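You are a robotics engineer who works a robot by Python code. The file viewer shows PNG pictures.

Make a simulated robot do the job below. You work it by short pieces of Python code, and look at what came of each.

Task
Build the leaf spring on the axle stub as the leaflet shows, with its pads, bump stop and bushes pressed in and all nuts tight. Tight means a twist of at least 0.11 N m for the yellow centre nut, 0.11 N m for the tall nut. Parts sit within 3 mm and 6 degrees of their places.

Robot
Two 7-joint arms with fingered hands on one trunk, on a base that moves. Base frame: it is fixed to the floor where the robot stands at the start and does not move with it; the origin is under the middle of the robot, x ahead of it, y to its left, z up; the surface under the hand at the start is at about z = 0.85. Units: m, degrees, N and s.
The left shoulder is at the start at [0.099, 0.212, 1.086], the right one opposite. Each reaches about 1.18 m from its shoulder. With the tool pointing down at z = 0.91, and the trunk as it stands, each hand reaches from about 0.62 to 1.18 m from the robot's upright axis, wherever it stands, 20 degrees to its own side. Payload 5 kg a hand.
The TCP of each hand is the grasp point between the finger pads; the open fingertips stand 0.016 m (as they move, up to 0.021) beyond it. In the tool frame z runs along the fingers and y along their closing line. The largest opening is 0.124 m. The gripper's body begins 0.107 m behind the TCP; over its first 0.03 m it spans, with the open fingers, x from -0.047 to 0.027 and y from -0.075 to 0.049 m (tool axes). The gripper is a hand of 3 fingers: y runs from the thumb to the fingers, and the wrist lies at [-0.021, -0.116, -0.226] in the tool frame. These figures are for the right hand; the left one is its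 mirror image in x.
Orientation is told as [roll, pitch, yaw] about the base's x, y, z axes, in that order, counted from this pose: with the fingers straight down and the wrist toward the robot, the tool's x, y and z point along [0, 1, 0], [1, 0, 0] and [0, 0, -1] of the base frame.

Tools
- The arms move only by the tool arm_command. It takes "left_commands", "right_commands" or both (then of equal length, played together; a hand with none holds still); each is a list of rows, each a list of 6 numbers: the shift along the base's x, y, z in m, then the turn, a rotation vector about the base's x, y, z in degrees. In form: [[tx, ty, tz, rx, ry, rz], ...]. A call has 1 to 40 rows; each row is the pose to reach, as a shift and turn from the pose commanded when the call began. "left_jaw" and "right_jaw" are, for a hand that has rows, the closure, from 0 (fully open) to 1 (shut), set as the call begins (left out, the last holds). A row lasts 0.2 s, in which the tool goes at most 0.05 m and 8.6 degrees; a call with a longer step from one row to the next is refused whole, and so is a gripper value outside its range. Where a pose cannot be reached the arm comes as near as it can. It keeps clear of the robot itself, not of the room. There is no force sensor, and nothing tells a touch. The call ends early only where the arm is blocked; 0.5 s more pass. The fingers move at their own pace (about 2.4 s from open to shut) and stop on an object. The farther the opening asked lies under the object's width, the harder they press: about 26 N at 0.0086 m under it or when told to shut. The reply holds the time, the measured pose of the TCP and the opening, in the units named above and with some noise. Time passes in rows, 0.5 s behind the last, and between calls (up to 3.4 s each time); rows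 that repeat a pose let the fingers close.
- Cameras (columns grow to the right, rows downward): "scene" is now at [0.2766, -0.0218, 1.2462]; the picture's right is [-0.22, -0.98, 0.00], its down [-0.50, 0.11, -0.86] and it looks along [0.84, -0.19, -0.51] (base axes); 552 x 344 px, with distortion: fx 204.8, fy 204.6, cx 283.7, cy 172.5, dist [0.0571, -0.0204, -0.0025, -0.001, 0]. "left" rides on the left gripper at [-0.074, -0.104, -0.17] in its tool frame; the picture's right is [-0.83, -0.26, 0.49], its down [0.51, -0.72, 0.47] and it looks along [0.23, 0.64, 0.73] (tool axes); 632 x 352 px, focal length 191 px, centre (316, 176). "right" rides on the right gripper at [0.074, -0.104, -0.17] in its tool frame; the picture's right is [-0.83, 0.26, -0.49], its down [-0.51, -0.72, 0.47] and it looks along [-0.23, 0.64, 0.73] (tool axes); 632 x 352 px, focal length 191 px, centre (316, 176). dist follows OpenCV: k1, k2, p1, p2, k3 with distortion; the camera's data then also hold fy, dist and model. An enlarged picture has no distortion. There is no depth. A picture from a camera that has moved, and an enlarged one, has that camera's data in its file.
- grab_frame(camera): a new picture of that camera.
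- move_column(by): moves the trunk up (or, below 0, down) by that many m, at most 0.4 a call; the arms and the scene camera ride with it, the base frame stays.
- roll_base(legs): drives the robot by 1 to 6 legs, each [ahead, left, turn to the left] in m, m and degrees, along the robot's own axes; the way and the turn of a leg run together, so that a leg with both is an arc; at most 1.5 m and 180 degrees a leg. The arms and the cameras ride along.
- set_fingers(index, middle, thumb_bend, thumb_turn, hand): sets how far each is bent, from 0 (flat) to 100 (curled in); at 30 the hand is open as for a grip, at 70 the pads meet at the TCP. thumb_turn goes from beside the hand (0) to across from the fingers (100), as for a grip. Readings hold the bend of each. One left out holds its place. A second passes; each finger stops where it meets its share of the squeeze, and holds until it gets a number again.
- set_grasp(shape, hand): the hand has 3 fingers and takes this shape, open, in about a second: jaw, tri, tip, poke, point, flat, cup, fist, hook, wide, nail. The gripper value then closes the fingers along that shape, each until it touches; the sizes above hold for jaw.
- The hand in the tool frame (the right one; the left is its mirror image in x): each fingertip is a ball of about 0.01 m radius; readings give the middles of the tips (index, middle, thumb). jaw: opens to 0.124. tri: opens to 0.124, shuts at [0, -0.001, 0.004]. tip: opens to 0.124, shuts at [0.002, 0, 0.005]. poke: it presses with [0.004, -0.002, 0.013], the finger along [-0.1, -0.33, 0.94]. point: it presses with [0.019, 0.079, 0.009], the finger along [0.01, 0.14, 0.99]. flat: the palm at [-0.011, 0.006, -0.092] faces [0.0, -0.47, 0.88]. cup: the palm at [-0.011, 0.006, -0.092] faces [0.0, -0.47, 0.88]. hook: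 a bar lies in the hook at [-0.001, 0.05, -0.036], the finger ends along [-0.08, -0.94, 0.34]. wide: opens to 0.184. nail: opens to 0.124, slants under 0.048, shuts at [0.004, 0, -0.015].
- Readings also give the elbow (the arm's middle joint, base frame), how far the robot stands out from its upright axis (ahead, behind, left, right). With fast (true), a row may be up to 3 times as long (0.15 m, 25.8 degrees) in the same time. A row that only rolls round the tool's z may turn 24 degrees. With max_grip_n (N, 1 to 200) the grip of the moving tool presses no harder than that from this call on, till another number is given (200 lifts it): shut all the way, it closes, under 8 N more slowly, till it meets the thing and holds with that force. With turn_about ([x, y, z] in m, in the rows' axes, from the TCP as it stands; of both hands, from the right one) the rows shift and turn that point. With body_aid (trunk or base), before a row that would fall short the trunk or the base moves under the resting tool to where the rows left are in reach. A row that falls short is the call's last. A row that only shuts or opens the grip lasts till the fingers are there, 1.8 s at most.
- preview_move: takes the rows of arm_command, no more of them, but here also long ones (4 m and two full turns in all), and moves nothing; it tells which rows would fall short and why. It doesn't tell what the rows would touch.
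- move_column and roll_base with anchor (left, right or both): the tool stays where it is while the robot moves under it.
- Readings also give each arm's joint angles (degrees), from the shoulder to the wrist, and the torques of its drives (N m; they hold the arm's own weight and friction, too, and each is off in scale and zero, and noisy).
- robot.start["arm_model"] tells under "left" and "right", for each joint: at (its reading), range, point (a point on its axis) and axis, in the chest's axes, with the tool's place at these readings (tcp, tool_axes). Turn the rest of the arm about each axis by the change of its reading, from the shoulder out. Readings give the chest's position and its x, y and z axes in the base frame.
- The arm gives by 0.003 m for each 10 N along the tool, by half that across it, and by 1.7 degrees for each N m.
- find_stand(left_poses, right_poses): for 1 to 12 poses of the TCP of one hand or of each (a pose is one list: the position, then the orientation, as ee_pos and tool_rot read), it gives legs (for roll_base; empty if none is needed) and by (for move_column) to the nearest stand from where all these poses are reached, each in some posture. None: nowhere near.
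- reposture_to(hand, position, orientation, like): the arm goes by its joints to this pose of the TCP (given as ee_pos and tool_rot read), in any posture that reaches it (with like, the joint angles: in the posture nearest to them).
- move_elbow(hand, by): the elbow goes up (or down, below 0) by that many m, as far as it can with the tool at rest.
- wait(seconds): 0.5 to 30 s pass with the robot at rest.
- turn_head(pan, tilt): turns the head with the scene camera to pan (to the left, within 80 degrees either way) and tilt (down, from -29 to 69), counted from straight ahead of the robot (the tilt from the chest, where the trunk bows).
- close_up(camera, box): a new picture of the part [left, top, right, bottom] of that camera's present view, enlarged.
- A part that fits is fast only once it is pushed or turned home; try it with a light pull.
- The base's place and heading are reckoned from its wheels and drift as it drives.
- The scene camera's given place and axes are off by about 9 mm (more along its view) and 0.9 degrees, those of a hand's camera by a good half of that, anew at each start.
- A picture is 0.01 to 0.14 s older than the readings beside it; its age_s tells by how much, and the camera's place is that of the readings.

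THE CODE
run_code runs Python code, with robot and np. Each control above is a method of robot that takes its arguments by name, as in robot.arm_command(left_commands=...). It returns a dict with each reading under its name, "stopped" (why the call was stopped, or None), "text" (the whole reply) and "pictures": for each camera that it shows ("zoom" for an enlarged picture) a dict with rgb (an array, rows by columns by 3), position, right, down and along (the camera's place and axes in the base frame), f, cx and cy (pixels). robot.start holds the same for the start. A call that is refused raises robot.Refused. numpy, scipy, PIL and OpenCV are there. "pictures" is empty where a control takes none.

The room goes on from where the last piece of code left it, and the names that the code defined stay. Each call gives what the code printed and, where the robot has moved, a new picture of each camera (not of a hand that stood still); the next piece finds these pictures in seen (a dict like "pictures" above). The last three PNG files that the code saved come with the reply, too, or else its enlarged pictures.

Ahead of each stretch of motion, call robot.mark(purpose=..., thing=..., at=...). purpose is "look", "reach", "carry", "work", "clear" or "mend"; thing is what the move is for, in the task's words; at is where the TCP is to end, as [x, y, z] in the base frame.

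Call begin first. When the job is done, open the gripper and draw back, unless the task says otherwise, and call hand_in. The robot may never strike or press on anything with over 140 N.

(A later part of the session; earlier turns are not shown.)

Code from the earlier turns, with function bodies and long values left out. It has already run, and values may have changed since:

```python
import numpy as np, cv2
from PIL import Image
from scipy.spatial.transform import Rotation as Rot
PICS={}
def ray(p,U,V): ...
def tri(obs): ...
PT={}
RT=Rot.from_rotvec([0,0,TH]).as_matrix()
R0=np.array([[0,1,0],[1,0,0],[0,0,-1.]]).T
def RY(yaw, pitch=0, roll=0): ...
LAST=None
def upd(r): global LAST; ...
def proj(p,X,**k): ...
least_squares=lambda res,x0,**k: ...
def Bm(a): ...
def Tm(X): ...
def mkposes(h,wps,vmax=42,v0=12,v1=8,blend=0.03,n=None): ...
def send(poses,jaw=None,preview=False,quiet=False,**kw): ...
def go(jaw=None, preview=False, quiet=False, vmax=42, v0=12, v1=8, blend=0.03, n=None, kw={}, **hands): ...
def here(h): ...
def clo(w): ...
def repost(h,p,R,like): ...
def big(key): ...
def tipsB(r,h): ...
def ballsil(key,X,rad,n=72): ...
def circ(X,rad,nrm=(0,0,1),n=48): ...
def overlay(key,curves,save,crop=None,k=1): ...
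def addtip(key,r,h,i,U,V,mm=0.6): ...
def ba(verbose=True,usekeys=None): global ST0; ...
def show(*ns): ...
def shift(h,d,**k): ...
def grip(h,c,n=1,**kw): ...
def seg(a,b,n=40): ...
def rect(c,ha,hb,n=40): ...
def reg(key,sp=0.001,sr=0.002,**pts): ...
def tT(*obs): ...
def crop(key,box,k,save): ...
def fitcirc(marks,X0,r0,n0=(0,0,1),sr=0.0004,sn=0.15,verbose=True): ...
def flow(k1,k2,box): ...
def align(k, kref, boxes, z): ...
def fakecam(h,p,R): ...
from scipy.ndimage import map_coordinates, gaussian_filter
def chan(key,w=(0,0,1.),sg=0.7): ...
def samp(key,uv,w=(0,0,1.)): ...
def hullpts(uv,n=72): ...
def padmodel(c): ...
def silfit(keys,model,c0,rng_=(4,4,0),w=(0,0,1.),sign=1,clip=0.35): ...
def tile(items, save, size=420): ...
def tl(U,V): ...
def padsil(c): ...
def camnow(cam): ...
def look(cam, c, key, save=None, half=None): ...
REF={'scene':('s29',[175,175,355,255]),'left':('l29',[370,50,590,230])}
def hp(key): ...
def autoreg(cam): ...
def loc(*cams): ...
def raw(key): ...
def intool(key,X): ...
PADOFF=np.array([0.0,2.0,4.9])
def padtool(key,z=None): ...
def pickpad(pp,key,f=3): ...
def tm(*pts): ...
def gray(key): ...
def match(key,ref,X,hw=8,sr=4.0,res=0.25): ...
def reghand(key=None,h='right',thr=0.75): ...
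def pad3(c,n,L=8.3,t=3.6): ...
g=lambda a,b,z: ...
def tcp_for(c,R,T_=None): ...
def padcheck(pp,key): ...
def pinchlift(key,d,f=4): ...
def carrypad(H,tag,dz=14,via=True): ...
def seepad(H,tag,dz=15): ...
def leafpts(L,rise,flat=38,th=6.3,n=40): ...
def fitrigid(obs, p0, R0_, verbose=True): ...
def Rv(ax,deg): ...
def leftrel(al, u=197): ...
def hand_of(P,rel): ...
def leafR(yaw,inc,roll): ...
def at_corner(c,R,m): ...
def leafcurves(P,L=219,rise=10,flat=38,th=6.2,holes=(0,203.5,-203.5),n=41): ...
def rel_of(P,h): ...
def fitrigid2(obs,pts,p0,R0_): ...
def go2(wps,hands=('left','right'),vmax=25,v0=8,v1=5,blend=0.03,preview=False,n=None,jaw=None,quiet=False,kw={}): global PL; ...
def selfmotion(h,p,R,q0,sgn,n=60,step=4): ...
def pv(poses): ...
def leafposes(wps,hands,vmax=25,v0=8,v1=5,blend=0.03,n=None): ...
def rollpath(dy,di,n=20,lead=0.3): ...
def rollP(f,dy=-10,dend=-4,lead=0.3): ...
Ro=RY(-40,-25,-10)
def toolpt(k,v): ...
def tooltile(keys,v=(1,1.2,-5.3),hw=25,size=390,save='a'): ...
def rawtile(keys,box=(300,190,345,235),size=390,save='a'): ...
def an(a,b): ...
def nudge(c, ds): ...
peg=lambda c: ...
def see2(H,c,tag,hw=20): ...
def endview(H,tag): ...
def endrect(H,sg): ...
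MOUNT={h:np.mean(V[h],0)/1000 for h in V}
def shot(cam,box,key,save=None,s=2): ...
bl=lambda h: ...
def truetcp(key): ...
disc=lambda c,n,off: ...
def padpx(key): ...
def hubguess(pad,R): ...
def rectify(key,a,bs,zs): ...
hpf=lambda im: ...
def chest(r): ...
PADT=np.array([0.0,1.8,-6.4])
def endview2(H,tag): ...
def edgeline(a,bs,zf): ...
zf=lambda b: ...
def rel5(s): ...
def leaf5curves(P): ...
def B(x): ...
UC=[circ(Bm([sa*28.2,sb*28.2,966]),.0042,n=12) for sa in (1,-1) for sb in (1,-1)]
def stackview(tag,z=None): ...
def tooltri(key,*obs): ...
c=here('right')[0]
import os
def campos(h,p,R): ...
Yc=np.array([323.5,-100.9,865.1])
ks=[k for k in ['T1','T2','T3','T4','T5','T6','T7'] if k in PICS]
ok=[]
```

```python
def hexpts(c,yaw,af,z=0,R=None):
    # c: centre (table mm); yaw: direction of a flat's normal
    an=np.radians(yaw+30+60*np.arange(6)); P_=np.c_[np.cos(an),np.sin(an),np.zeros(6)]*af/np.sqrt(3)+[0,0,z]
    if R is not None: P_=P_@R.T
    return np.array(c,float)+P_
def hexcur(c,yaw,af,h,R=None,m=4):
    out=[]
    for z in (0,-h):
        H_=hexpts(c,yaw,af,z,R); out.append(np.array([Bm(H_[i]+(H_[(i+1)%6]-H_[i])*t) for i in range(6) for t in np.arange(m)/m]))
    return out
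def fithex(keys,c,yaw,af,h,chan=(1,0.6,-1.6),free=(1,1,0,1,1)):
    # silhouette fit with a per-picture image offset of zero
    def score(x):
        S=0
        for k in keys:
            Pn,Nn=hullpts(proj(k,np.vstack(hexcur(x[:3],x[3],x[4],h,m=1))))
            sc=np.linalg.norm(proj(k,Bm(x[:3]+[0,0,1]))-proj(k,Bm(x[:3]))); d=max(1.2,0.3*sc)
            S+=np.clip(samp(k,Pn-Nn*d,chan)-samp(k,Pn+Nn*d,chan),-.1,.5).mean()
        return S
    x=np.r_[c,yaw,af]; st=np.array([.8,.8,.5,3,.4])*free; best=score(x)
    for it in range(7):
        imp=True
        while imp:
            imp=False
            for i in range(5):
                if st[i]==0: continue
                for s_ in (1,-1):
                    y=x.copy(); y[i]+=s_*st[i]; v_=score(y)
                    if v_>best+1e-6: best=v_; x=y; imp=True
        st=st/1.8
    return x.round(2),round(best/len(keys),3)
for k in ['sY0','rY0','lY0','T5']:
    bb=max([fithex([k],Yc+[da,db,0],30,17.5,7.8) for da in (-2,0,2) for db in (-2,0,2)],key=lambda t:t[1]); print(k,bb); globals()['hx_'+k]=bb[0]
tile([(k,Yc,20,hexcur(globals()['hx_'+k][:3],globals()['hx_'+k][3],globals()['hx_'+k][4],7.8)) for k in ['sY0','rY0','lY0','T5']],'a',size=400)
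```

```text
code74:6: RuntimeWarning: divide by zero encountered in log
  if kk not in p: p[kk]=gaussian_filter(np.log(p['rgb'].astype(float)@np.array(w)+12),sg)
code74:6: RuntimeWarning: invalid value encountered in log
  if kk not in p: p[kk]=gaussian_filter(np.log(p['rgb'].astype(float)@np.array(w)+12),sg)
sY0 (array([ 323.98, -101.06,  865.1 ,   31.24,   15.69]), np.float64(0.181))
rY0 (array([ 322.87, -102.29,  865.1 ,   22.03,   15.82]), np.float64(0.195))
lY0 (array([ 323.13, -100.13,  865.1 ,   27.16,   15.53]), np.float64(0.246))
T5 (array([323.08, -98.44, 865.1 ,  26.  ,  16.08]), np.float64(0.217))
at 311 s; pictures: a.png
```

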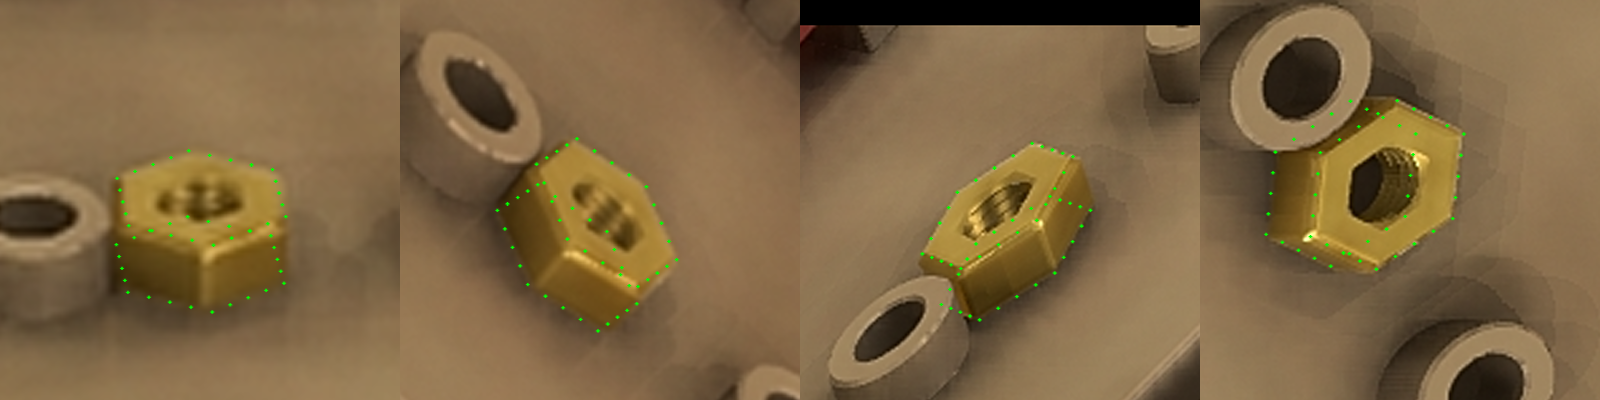

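```python
_chan0=globals().get('_chan0',chan)
def chan(key,w,sg=0.7):
    if isinstance(w,str):
        p=PICS[key]; kk='ch'+w
        if kk not in p:
            im=p['rgb'].astype(float)+6
            f_={'Y':lambda:np.log(im[...,0]+im[...,1])-np.log(2*im[...,2]),'R':lambda:np.log(im[...,0])-np.log(im[...,1]),'G':lambda:np.log(im[...,2])-np.log(im[...,0])}[w]
            p[kk]=gaussian_filter(f_(),1.0)
        return p[kk]
    return _chan0(key,w)
for k in ['sY0','rY0','lY0','T5']:
    bb=max([fithex([k],Yc+[da,db,0],27,16,7.8,chan='Y') for da in (-2,0,2) for db in (-2,0,2)],key=lambda t:t[1]); print(k,bb)
Ro2=RY(-50,-15,0); po2=np.array([149,272,1015.])
fcam=fakecam('left',po2,Ro2); print(campos('left',po2,Ro2))
for X_ in ([0,0,950],[-28,-28,966],[28,28,966],[0,0,1000],Yc,[431,-112,872],[420,-380,870],[0,-285,995]): print(X_,proj(fcam,Bm(X_)).round())
RN=RY(27,-3.5,0)
print(PADT,PADOFF)
NUTT=np.array([2.0,1.5,-7.6])
pY=tcp_for(Yc,RN,NUTT); print(pY)
go(left=[([60,215,1040],RY(-20,-6,8)),(po2,Ro2)],right=[([120,-175,1000],RY(10,-1,-8)),(pY+[0,0,45],RN),(pY+[0,0,22],RN)],preview=True)
```

```text
sY0 (array([ 323.98, -100.74,  865.1 ,   38.3 ,   15.57]), np.float64(0.17))
rY0 (array([ 322.97, -101.9 ,  865.1 ,   15.83,   15.62]), np.float64(0.165))
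lY0 (array([ 322.52, -100.9 ,  865.1 ,   23.74,   14.53]), np.float64(0.189))
T5 (array([323.1 , -98.64, 865.1 ,  27.07,  15.82]), np.float64(0.157))
[  -0.031   334.9125 1152.3648]
[0, 0, 950] [505.  85.]
[-28, -28, 966] [535.  54.]
[28, 28, 966] [476.  93.]
[0, 0, 1000] [504.  48.]
[ 323.5 -100.9  865.1] [355. 130.]
[431, -112, 872] [328. 133.]
[420, -380, 870] [357.  89.]
[0, -285, 995] [500. -16.]
[ 0.   1.8 -6.4] [0.  2.  4.9]
[ 323.4874 -103.1511  857.4226]
13 rows: every row is in reach
left fingertips at the last pose, as now bent (base frame): [[0.908, 0.157, 1.02], [0.931, 0.165, 1.02], [0.894, 0.232, 1.002]]
right fingertips at the last pose, as now bent (base frame): [[0.959, -0.206, 0.878], [0.961, -0.23, 0.878], [0.883, -0.221, 0.875]]
at 311 s; pictures: scene
```

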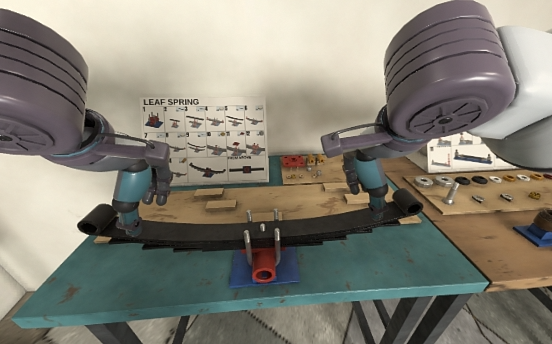

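```python
robot.mark(purpose='reach',thing='yellow centre nut',at=list(Bm(pY)))
upd(robot.set_grasp(shape='nail',hand='right'))
r=go(left=[([60,215,1040],RY(-20,-6,8)),(po2,Ro2)],right=[([120,-175,1000],RY(10,-1,-8)),(pY+[0,0,50],RN),(pY+[0,0,24],RN)],jaw={'right':clo(26)},vmax=38)
loc('scene')
reghand()
look('right',Yc,'rY1',half=45); look('left',Yc,'lY1'); look('scene',Yc,'sY1')
tile([(k,Yc+[0,0,12],50,hexcur(Yc,27,16,7.8)) for k in ['sY1','lY1','rY1']],'a',size=530)
```

```text
clock 315.0 stopped None
left T [ 147.5  271.5 1016.8] rpy [ -0.  -15.2 -50.1] w 0.0573 jaw bend [51.0, 52.0, 50.0, 100.0] 
   tips [[-0.0089, 0.0384, 0.0045], [0.0159, 0.0378, 0.005], [-0.0001, -0.039, 0.0032]] 
   q [-24.9, 105.4, 70.9, 110.4, 115.9, -45.5, -20.1] tau [26.26, 12.83, 15.46, -1.9, 0.49, 1.5, 0.22] elbow [-0.321  0.645  1.151]
right T [ 322.6 -101.6  881.2] rpy [ 0.1 -3.6 26.9] w 0.0266 nail bend [72.0, 93.0, 50.0, 100.0] 
   tips [[0.005, 0.0234, -0.0139], [-0.0122, -0.0033, -0.0569], [0.0036, -0.0237, -0.016]] 
   q [119.6, 37.8, -78.7, 90.6, 67.1, -60.6, 28.1] tau [42.04, 1.23, 17.2, 0.86, -0.32, 1.16, 0.13] elbow [-0.083 -0.5    1.044]
autoreg [('scene', 90)]
hand reg 2 pts, res 0.5 true TCP [ 324.5 -102.5  881.9] read [ 323.3 -102.8  882.3] cmd [ 323.5 -103.2  881.4]
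at 315 s; pictures: scene, right, left, a.png
```

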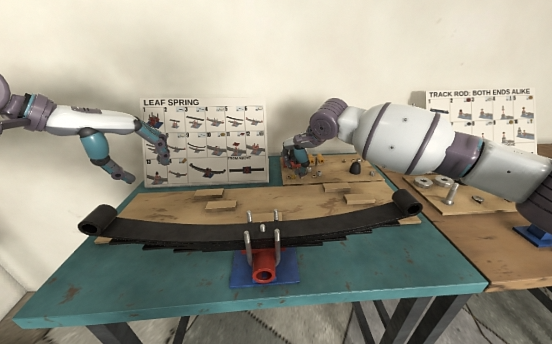

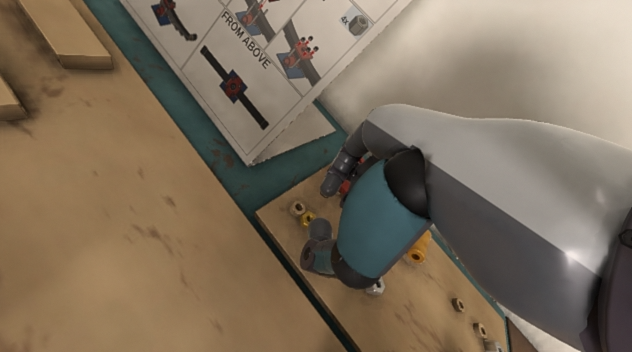

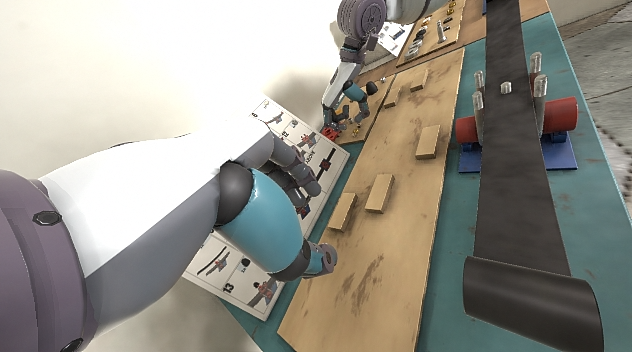

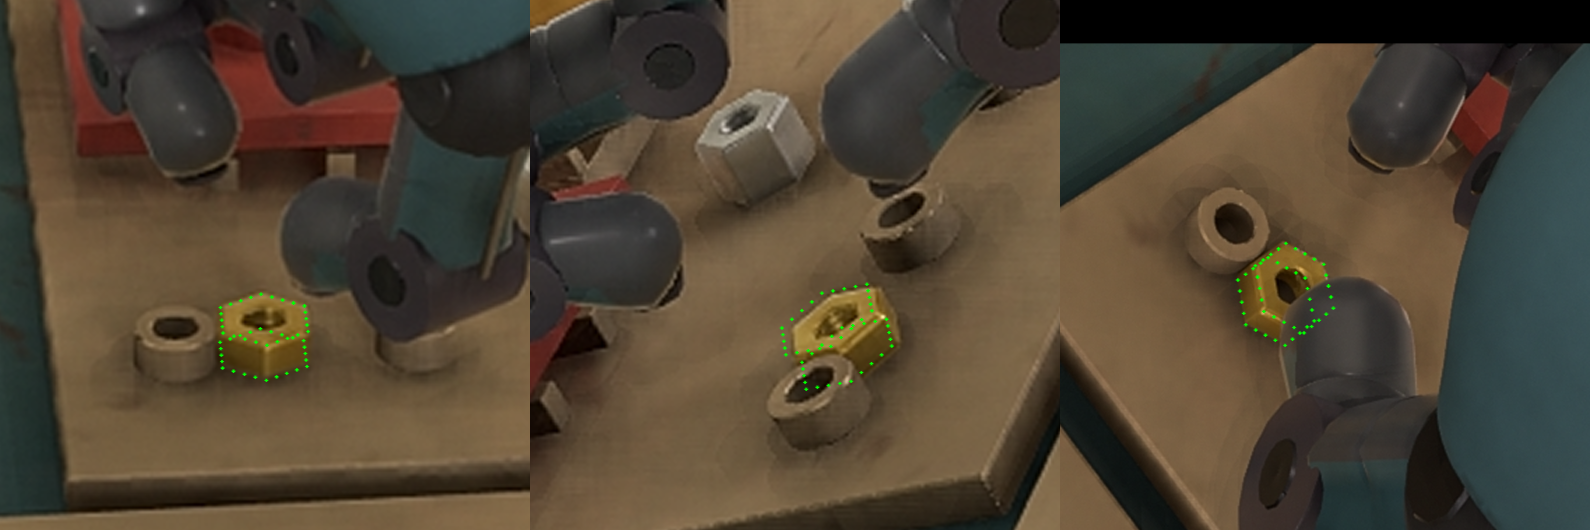

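```python
look('left',[0,0,950],'lC0',half=40)
look('left',[400,-280,865],'lTr0')
names=['UFL','UFR','UBL','UBR','CB','BPfl','BPbl','R1','R2','N1','Y','R5','R6','N3','N4','TRfr']
cur=[PT[n] for n in names]
tile([('lC0',[0,0,950],60,cur),('lY1',[340,-130,865],60,cur)],'a',size=780)
```

```text
at 315 s; pictures: a.png
```

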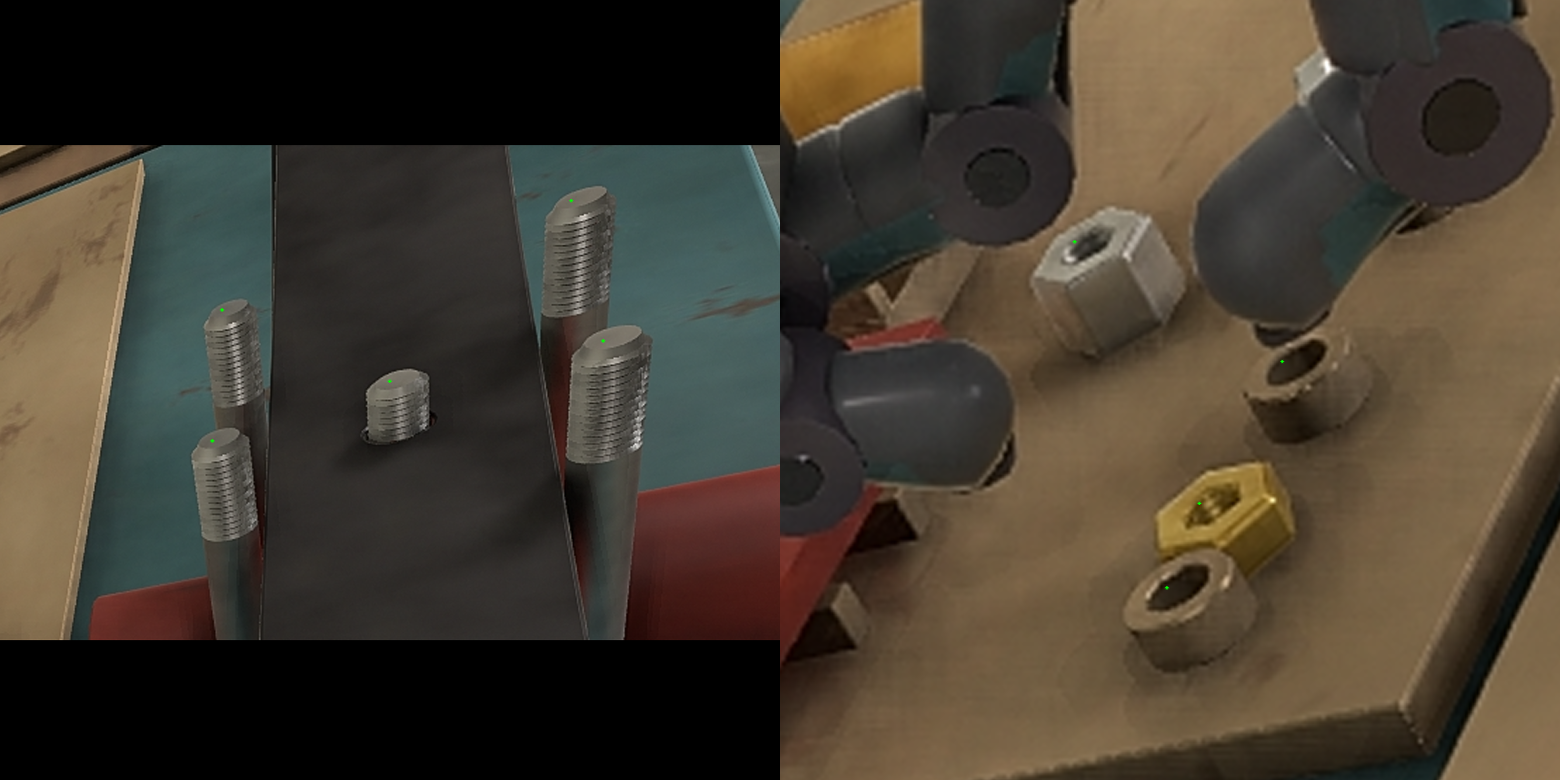

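```python
reg('lC0',sp=0.002,sr=0.005,UBR=tl(231,306)[1:],UBL=tl(221,437)[1:],CB=tl(399,378)[1:],UFR=tl(586,197)[1:],UFL=tl(618,337)[1:])
reg('lY1',sp=0.002,sr=0.005,R1=tl(1178,584)[1:],Y=tl(1212,503)[1:],R2=tl(1296,358)[1:],N1=tl(1087,241)[1:])
print(REF)
REF_B=dict(REF); lbox=[370,10,632,330]; shot('left',lbox,'lRefC'); REF['left']=('lRefC',lbox)
tb=tipsB(LAST,'right'); print([Tm(x).round(1) for x in tb])
cT=Yc+[0,0,25]
tile([(k,cT,36,[]) for k in ['sY1','lY1','rY1']],'a',size=530)
```

```text
reg lC0 [ 0.8 -1.3 -1.9 -1.1  4.9  3.6] res 1.8
reg lY1 [ 0.2 -0.5 -2.2 -4.1  1.2  3.8] res 2.3
{'scene': ('sRefB', [175, 175, 355, 255]), 'left': ('l29', [370, 50, 590, 230])}
[array([340.4, -87. , 896.6]), array([ 322.1, -115.7,  937.8]), array([ 299. , -109.6,  895.7])]
at 315 s; pictures: a.png
```

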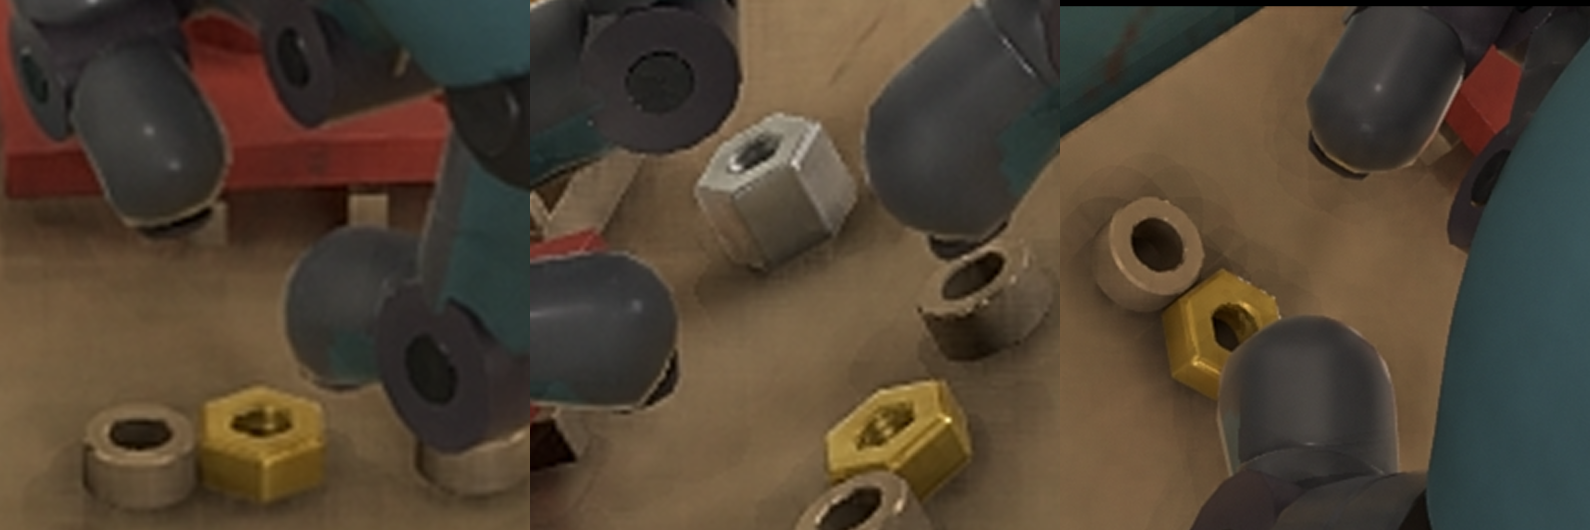

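```python
def tru(key,X):
    # point X (base) in the registered tool frame
    t=Bm(truetcp(key)); return ((X-t)@PICS[key]['tcp'][1]*1000).round(1)
def t3(*uv):
    X,e=tri([tl(*x) for x in uv]); return Tm(X).round(1),tru('rY1',X),[float(x) for x in e]
print('index ball',t3((163,160),(607,328),(1378,103)))
print('index nail',t3((178,227),(666,380),(1335,157)))
print('thumb ball',t3((368,308),(950,150),(1305,403)))
print('nut',t3((262,421),(887,427),(1233,323)))
print('ring',t3((139,434),(850,500),(1157,246)))
tb=[Bm(truetcp('rY1'))+PICS['rY1']['tcp'][1]@np.array(x) for x in LAST['right_fingertips']]
tile([(k,cT,36,[ballsil(k,tb[0],.0096,24),ballsil(k,tb[2],.011,24)]+hexcur(Yc,27,16,7.8)) for k in ['sY1','lY1','rY1']],'a',size=530)
tile([('lY1',cT+[0,0,12],58,[])],'b',size=900)
```

```text
index ball (array([344.3, -88.8, 895.9]), array([  3.3,  24.7, -12.5]), [0.46, 0.91, 1.33])
index nail (array([341.7, -90.6, 885.6]), array([ 2.7, 21. , -2.4]), [0.63, 0.83, 0.43])
thumb ball (array([ 303.8, -111.9,  893.9]), array([  1. , -21.8, -13.4]), [0.52, 0.24, 0.32])
nut (array([ 323.4, -100.3,  865. ]), array([ 2.4, -1. , 16.8]), [0.69, 0.53, 0.57])
ring (array([320.8, -83.7, 866.1]), array([18.4,  4.2, 16.1]), [0.2, 0.23, 0.04])
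at 315 s; pictures: a.png, b.png
```

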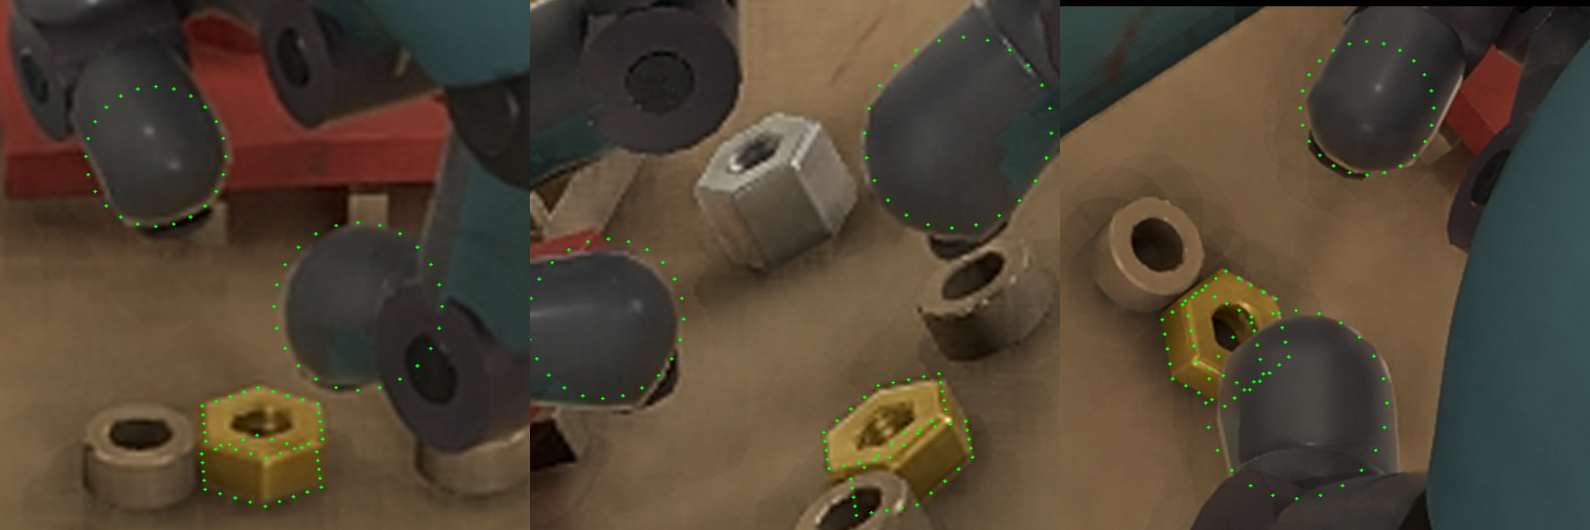

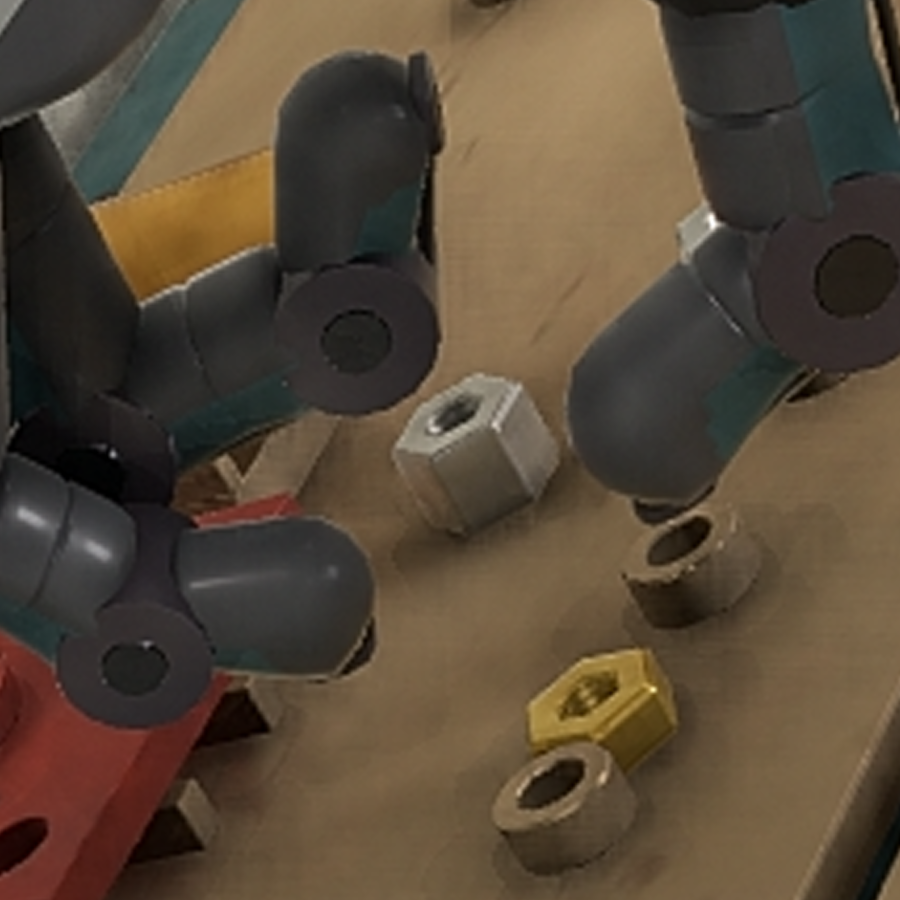

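```python
def ontool(key,obs,x):
    # ray of obs meets the plane x_tool = x (mm), registered tool frame of key
    t=Bm(truetcp(key)); R=PICS[key]['tcp'][1]; C,d=ray(*obs); s=(x/1000-(C-t)@R[:,0])/(d@R[:,0]); X=C+s*d; return Tm(X).round(1),tru(key,X)
for nm,uv,x in [('thumb nail near corner',(650,515),2.5+5),('thumb ball',(653,415),2.5),('index ball',(298,597),4),('index nail',(362,665),4+4),('index hub',(135,668),4+11.5),('thumb hub',(858,277),2.5+12),('middle hub',(357,341),-12+11.5)]:
    print(nm,ontool('rY1',tl(*uv),x))
```

```text
thumb nail near corner (array([ 305.6, -103.7,  885.2]), array([  7.5, -17.1,  -4.4]))
thumb ball (array([ 303.4, -110.4,  894. ]), array([  2.5, -21.6, -13.6]))
index ball (array([343.7, -88.2, 895.5]), array([  4. ,  24.5, -12.2]))
index nail (array([339. , -86.1, 885.5]), array([ 8. , 20.6, -2.3]))
index hub (array([355. , -69.6, 902.9]), array([ 15.5,  43.4, -18.3]))
thumb hub (array([ 273. , -112.4,  903. ]), array([ 14.5, -48.9, -24.2]))
middle hub (array([ 327.7, -101.5,  918.9]), array([ -0.5,   5.6, -36.7]))
at 315 s; pictures: none, as the robot has not moved
```

```python
r=shift('right',[0.4,-0.8,-27.3],vmax=12,v0=8,v1=3)
loc('scene','left'); reghand()
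def nutview(tag,c,yaw,af=16,h=7.8,hw=30,R=None,extra=[],save='a',half=45):
    look('right',c,'r'+tag,half=half); look('left',c,'l'+tag); look('scene',c,'s'+tag)
    tile([(k+tag,c,hw,hexcur(c,yaw,af,h,R)+extra) for k in 'slr'],save,size=530)
nutview('Y2',Yc,27)
```

```text
clock 315.8 stopped None
right T [ 323.7 -102.8  854.2] rpy [ 0.3 -3.5 26.9] w 0.0266 nail bend [72.0, 93.0, 50.0, 100.0] 
   tips [[0.005, 0.0234, -0.0139], [-0.0122, -0.0033, -0.0569], [0.0029, -0.024, -0.0171]] 
   q [118.4, 38.0, -80.1, 90.6, 65.9, -58.5, 28.7] tau [42.26, 1.25, 17.49, 1.67, -0.37, 0.89, 0.1] elbow [-0.087 -0.501  1.037]
autoreg [('scene', 91), ('left', 221)]
hand reg 4 pts, res 0.5 true TCP [ 324.1 -103.3  853.7] read [ 322.8 -103.7  854. ] cmd [ 323.9 -104.   854.1]
at 316 s; pictures: scene, right, a.png
```

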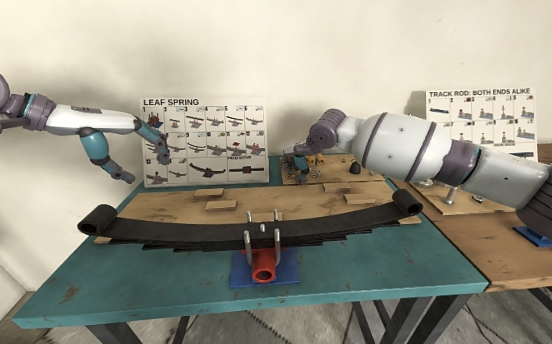

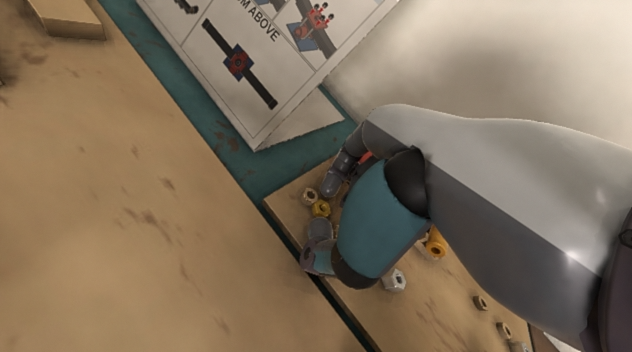

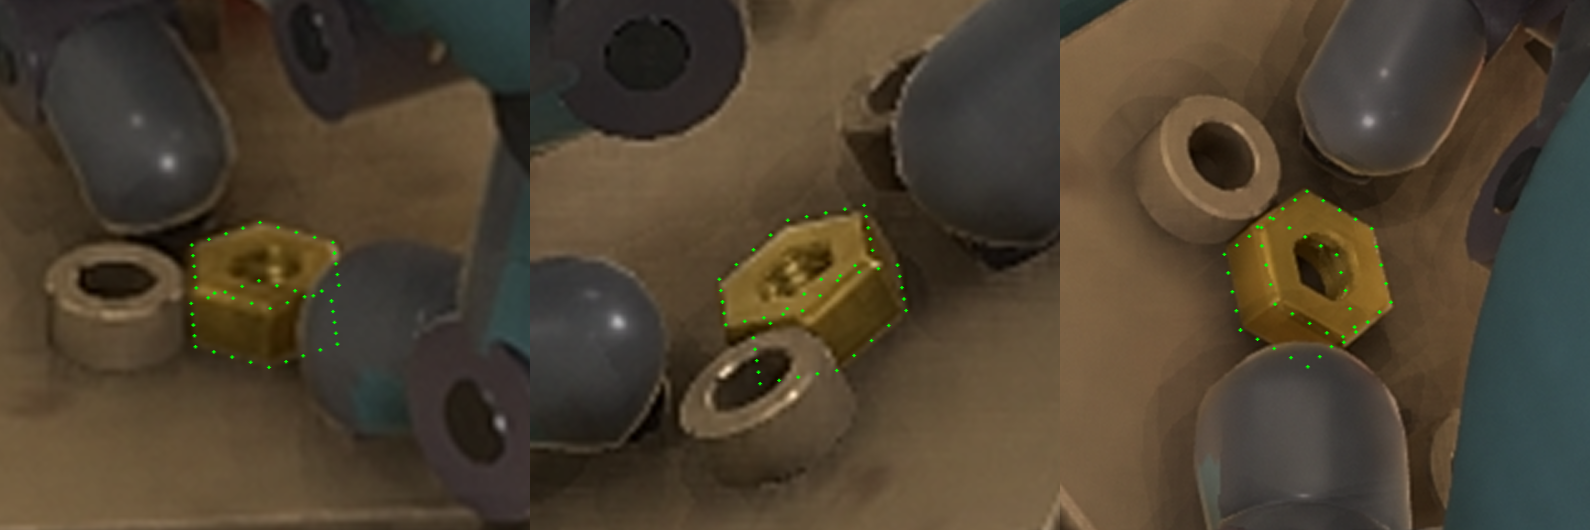

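```python
r=grip('right',1.0,max_grip_n=5)
nutview('Y3',Yc,27,save='a')
robot.mark(purpose='carry',thing='yellow centre nut',at=list(Bm([0,-3,950])))
r=shift('right',[0,0,16],vmax=8,v0=5,v1=6)
loc('scene','left')
nutview('Y4',Yc+[0,0,16],27,save='b')
```

```text
clock 316.9 stopped None
right T [ 323.4 -102.9  854.3] rpy [ 0.1 -3.5 26.9] w 0.0154 nail bend [73.0, 94.0, 50.0, 100.0] 
   tips [[0.0047, 0.0171, -0.0149], [-0.0124, -0.0041, -0.0591], [0.0029, -0.0202, -0.0172]] 
   q [118.4, 38.1, -80.1, 90.7, 65.8, -58.4, 28.7] tau [41.05, 1.99, 18.44, 1.26, -0.53, 1.21, -0.01] elbow [-0.087 -0.501  1.037]
clock 318.0 stopped None
right T [ 323.8 -104.1  871.6] rpy [ 0.1 -3.5 26.9] w 0.0106 nail bend [74.0, 98.0, 50.0, 100.0] 
   tips [[0.0048, 0.0145, -0.0139], [-0.0133, -0.0043, -0.0661], [0.0027, -0.0174, -0.0177]] 
   q [119.3, 38.0, -79.4, 90.7, 66.7, -59.7, 28.3] tau [41.67, 1.24, 17.42, 1.64, -0.29, 0.99, 0.11] elbow [-0.087 -0.503  1.045]
autoreg [('scene', 91), ('left', 231)]
at 318 s; pictures: scene, right, a.png, b.png
```

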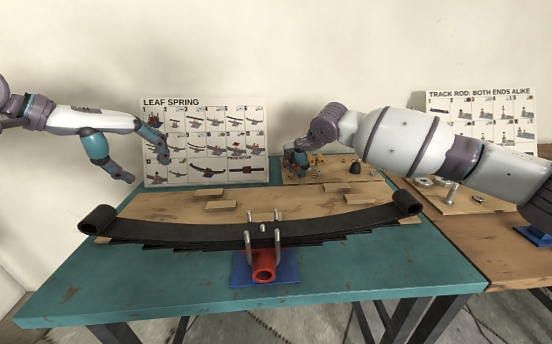

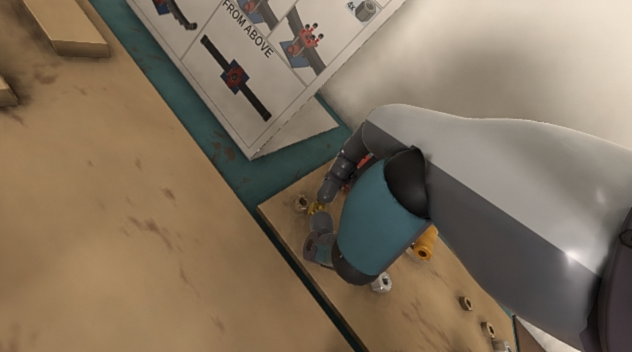

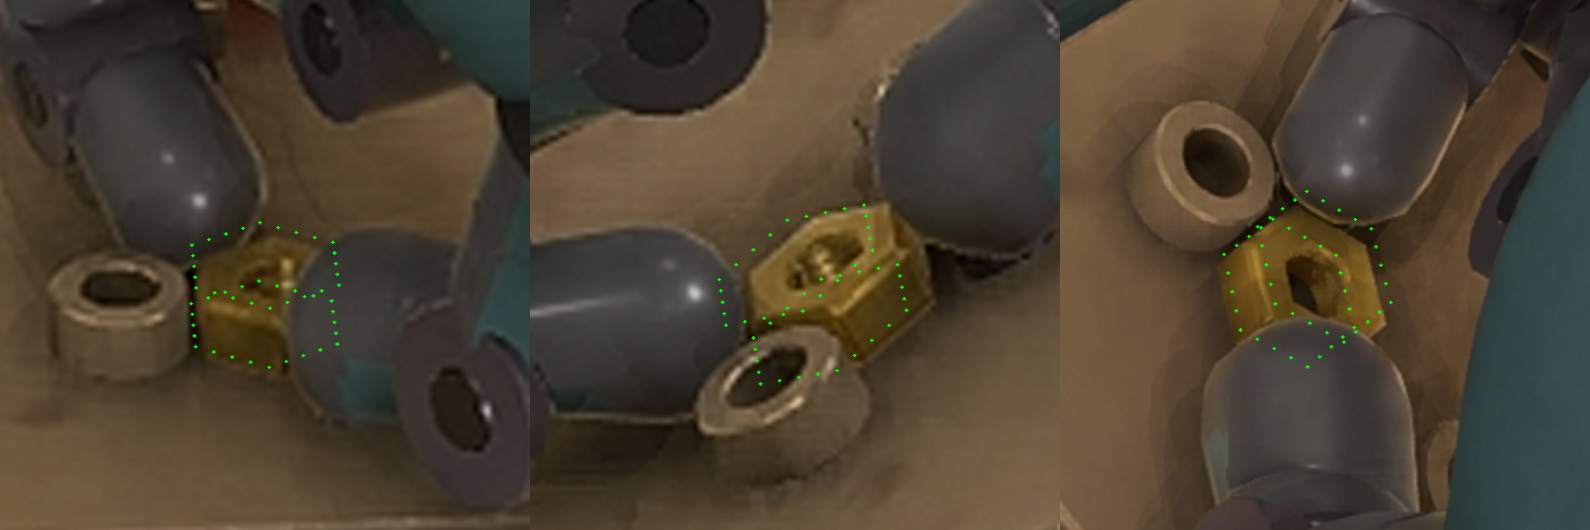

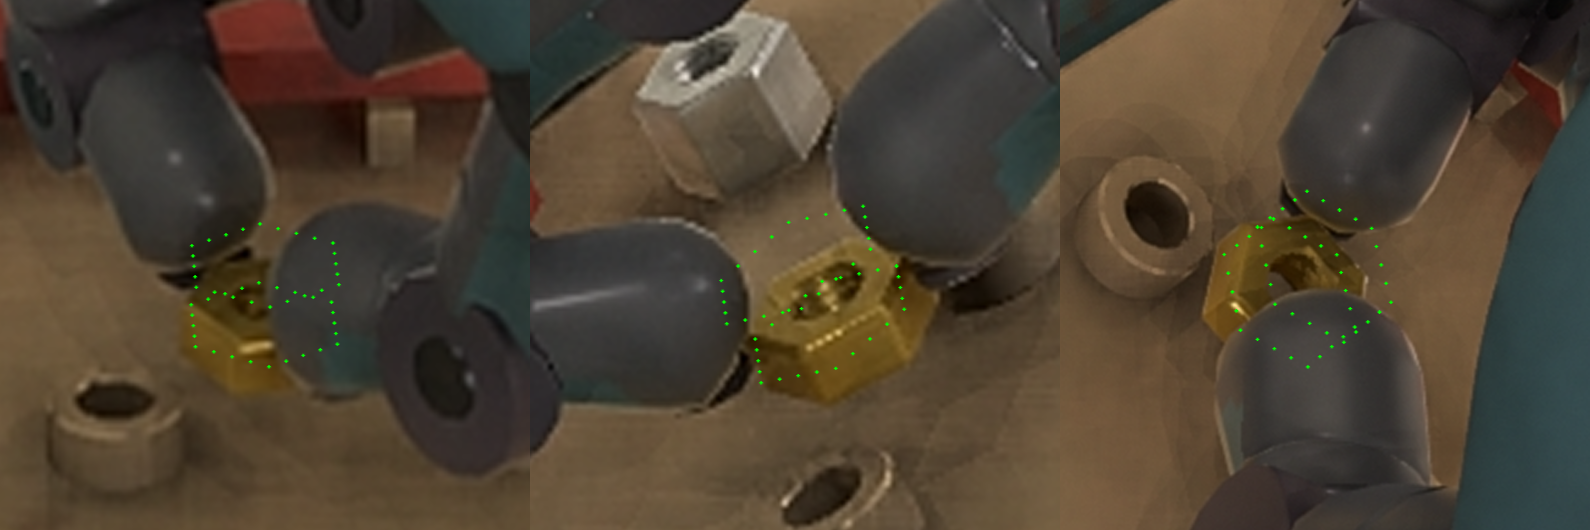

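```python
reghand()
c=Yc+[-1,0,11]
tile([(k+'Y4',c,17,[]) for k in 'slr'],'a',size=530)
ims=np.array(Image.open('a.png')).astype(float); ims=np.clip(255*(ims/160)**0.8,0,255).astype(np.uint8); Image.fromarray(ims).save('a.png')
```

```text
hand reg 3 pts, res 0.6 true TCP [ 324.  -104.1  870.9] read [ 323.2 -104.3  871.6] cmd [ 323.9 -104.   870.1]
at 318 s; pictures: a.png
```

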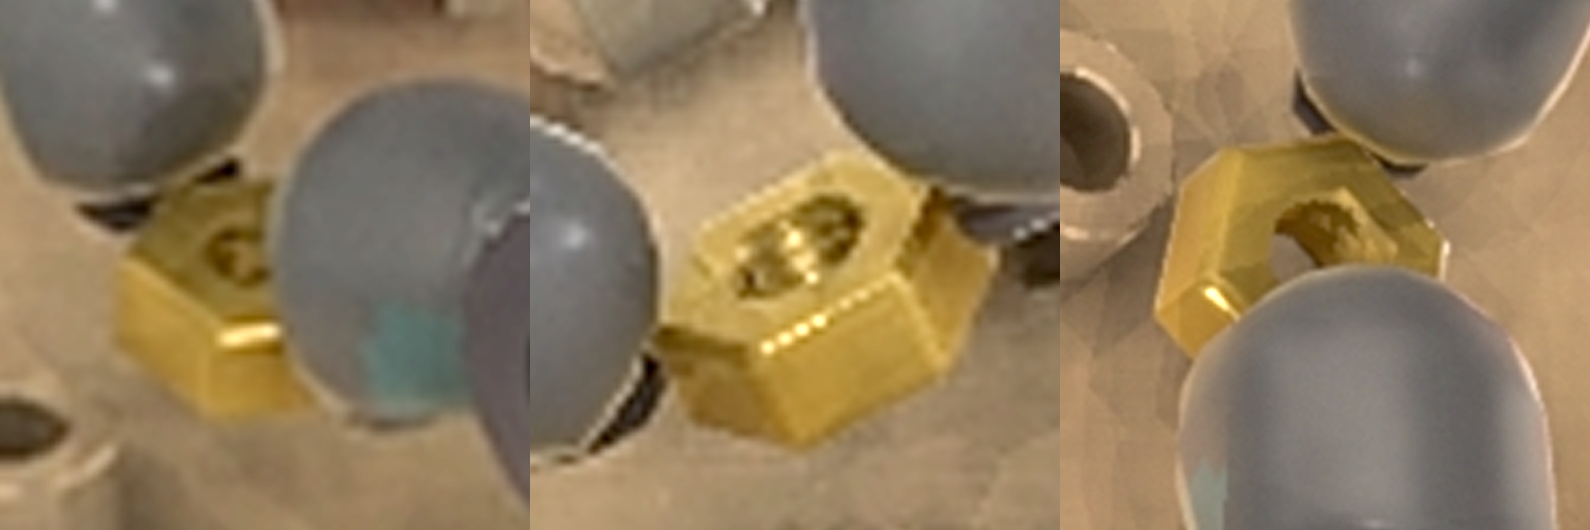

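```python
def fitnut(top,bot,c0_,af=16,h=7.8,ch=0.5,ctr=[],verbose=True):
    # top, bot: lists of (key,U,V) of corners; ctr: centres of the top face; tries all yaws, nearest-corner matching
    best=None
    for y0 in range(0,60,15):
        x=np.r_[np.array(c0_,float),y0,0,0]
        def model(x):
            R=Rot.from_rotvec([x[4],x[5],0],degrees=True).as_matrix()
            return hexpts(x[:3],x[3],af-ch,-ch*.5,R),hexpts(x[:3],x[3],af-ch,-h+ch*.5,R),R
        def res(x):
            Ht,Hb,R=model(x); o=[]
            for L,H_ in ((top,Ht),(bot,Hb)):
                for k,U,V in L:
                    C,d=ray(k,U,V); D=np.array([Bm(q) for q in H_])-C; e=(D-np.outer(D@d,d))*1000; o.append(e[np.argmin((e**2).sum(1))])
            for k,U,V in ctr:
                C,d=ray(k,U,V); D=Bm(x[:3])-C; o.append((D-(D@d)*d)*1000)
            return np.concatenate(o+[x[4:]/40])
        s=least_squares(res,x,loss='soft_l1',f_scale=0.4)
        if best is None or s.cost<best.cost: best=s
    x=best.x; R=Rot.from_rotvec([x[4],x[5],0],degrees=True).as_matrix()
    if verbose: print('nut',x[:3].round(1),'yaw',round(x[3]%60,1),'tilt about a,b',x[4:].round(1),'rms',round(np.sqrt(np.mean(best.fun**2)*3),2))
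    return x[:3],x[3]%60,R
top=[tl(*u) for u in [(865,152),(690,235),(760,355),(897,280),(935,187),(120,272),(222,337),(1222,152),(1345,135),(1447,245),(1210,290)]]
bot=[tl(*u) for u in [(805,447),(945,365),(995,262),(683,403),(207,415),(118,340),(1155,315),(1180,190)]]
cn,yn,Rn=fitnut(top,bot,c,ctr=[tl(797,247)])
print(tru('rY4',Bm(cn)))
tile([(k+'Y4',c,17,hexcur(cn,yn,16,7.8,Rn)) for k in 'slr'],'a',size=530)
```

```text
Traceback (most recent call last):
  File "code251", line 24, in <module>
    cn,yn,Rn=fitnut(top,bot,c,ctr=[tl(797,247)])
             ~~~~~~^^^^^^^^^^^^^^^^^^^^^^^^^^^^^
  File "code251", line 18, in fitnut
    if best is None or s.cost<best.cost: best=s
                       ^^^^^^
AttributeError: 'S' object has no attribute 'cost'
at 318 s; pictures: none, as the robot has not moved
```

```python
import scipy.optimize as so
def fitnut(top,bot,c0_,af=16,h=7.8,ch=0.5,ctr=[],verbose=True,st=40):
    best=None
    def model(x):
        R=Rot.from_rotvec([x[4],x[5],0],degrees=True).as_matrix()
        return hexpts(x[:3],x[3],af-ch,-ch*.5,R),hexpts(x[:3],x[3],af-ch,-h+ch*.5,R),R
    rs=[[ (lambda C,d:(Tm(C),d@RT))(*ray(*o)) for o in L] for L in (top,bot,ctr)]
    def res(x):
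        Ht,Hb,R=model(x); o=[]
        for L,H_ in zip(rs,(Ht,Hb,x[None,:3])):
            for C,d in L:
                d=d/np.linalg.norm(d); D=H_-C; e=D-np.outer(D@d,d); o.append(e[np.argmin((e**2).sum(1))])
        return np.concatenate(o+[x[4:]/st])
    for y0 in range(0,60,15):
        s=so.least_squares(res,np.r_[np.array(c0_,float),y0,0,0],loss='soft_l1',f_scale=0.4)
        if best is None or s.cost<best.cost: best=s
    x=best.x; R=model(x)[2]
    if verbose: print('nut',x[:3].round(1),'yaw',round(x[3]%60,1),'tilt about a,b',x[4:].round(1),'rms',round(np.sqrt(np.mean(best.fun**2)*3),2))
    return x[:3],x[3]%60,R
cn,yn,Rn=fitnut(top,bot,c,ctr=[tl(797,247)])
print(tru('rY4',Bm(cn)))
tile([(k+'Y4',c,17,hexcur(cn,yn,16,7.8,Rn)) for k in 'slr'],'a',size=530)
```

```text
nut [ 321.4 -100.5  877.8] yaw 4.7 tilt about a,b [ 0.7 -6.5] rms 0.72
[ 4.4 -0.3 -6.9]
at 318 s; pictures: a.png
```

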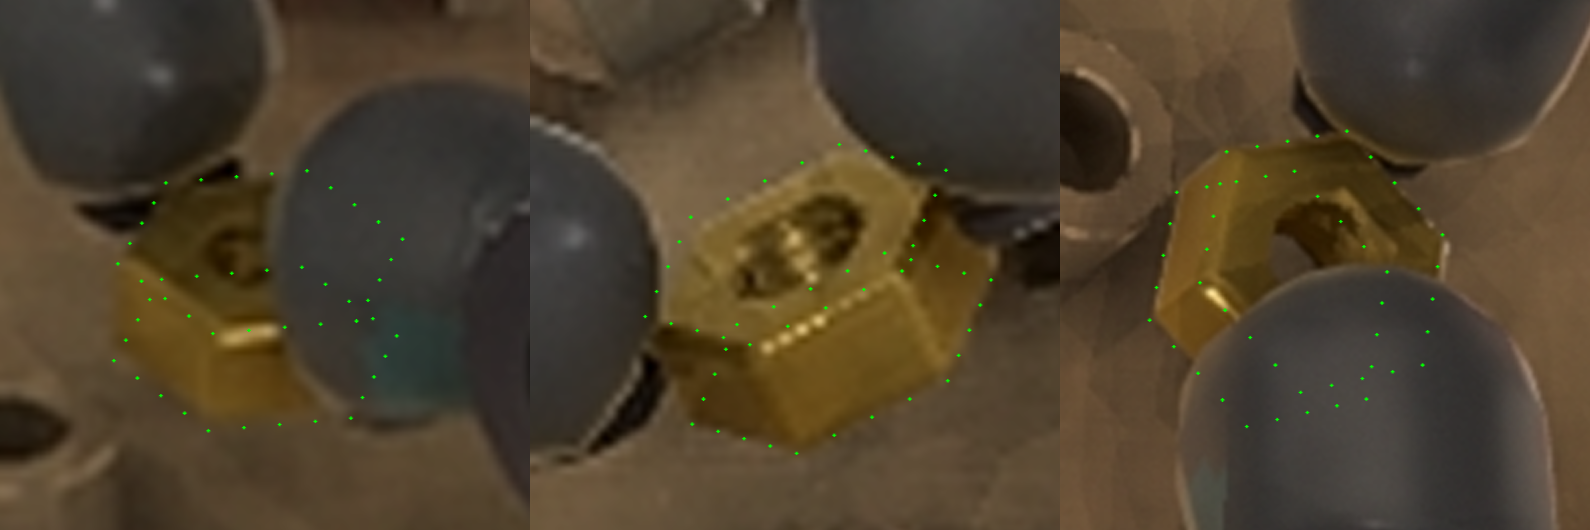

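```python
Rh=here('right')[1]
NT=tru('rY4',Bm(cn))            # nut's top centre in the tool
NR=Rh.T@RT@Rn@Rv([0,0,1],yn)     # nut's axes in the tool
def Rfor(yaw_nut): return RT@Rv([0,0,1],yaw_nut)@NR.T
def eul(R): return Rot.from_matrix(RT.T@R@R0.T).as_euler('xyz',degrees=True).round(1)
R14=Rfor(yn-13); print(eul(R14))
pH=tcp_for([0,0,965.0],R14,NT); print(pH)
robot.mark(purpose='carry',thing='yellow centre nut',at=list(Bm(pH-[0,0,6])))
r=go(right=[([315,-100,925],Rh),([110,-30,992],R14),(pH+[0,0,32],R14),(pH,R14)],vmax=30,v0=6,v1=3,blend=0.025)
loc('scene','left')
c=np.array([0,0,965.])
nutview('Y5',c,yn-13,extra=UC+[circ(Bm([0,0,952.2]),.0036,n=12)],hw=45,half=70)
```

```text
[ 2.4  2.6 14. ]
[  0.9749  -3.9951 957.9184]
clock 321.9 stopped None
right T [ -1.9  -5.5 958.7] rpy [ 2.5  2.8 13.8] w 0.0089 nail bend [74.0, 97.0, 50.0, 100.0] 
   tips [[0.0048, 0.0145, -0.0139], [-0.0136, -0.0038, -0.0651], [0.0033, -0.0175, -0.0161]] 
   q [129.4, 37.3, -77.5, 133.4, 68.3, -91.2, 80.7] tau [32.03, -1.16, 15.19, -4.36, -0.98, 0.35, 0.09] elbow [-0.08  -0.499  1.115]
autoreg [('scene', 52), ('left', 181)]
at 322 s; pictures: scene, right, a.png
```

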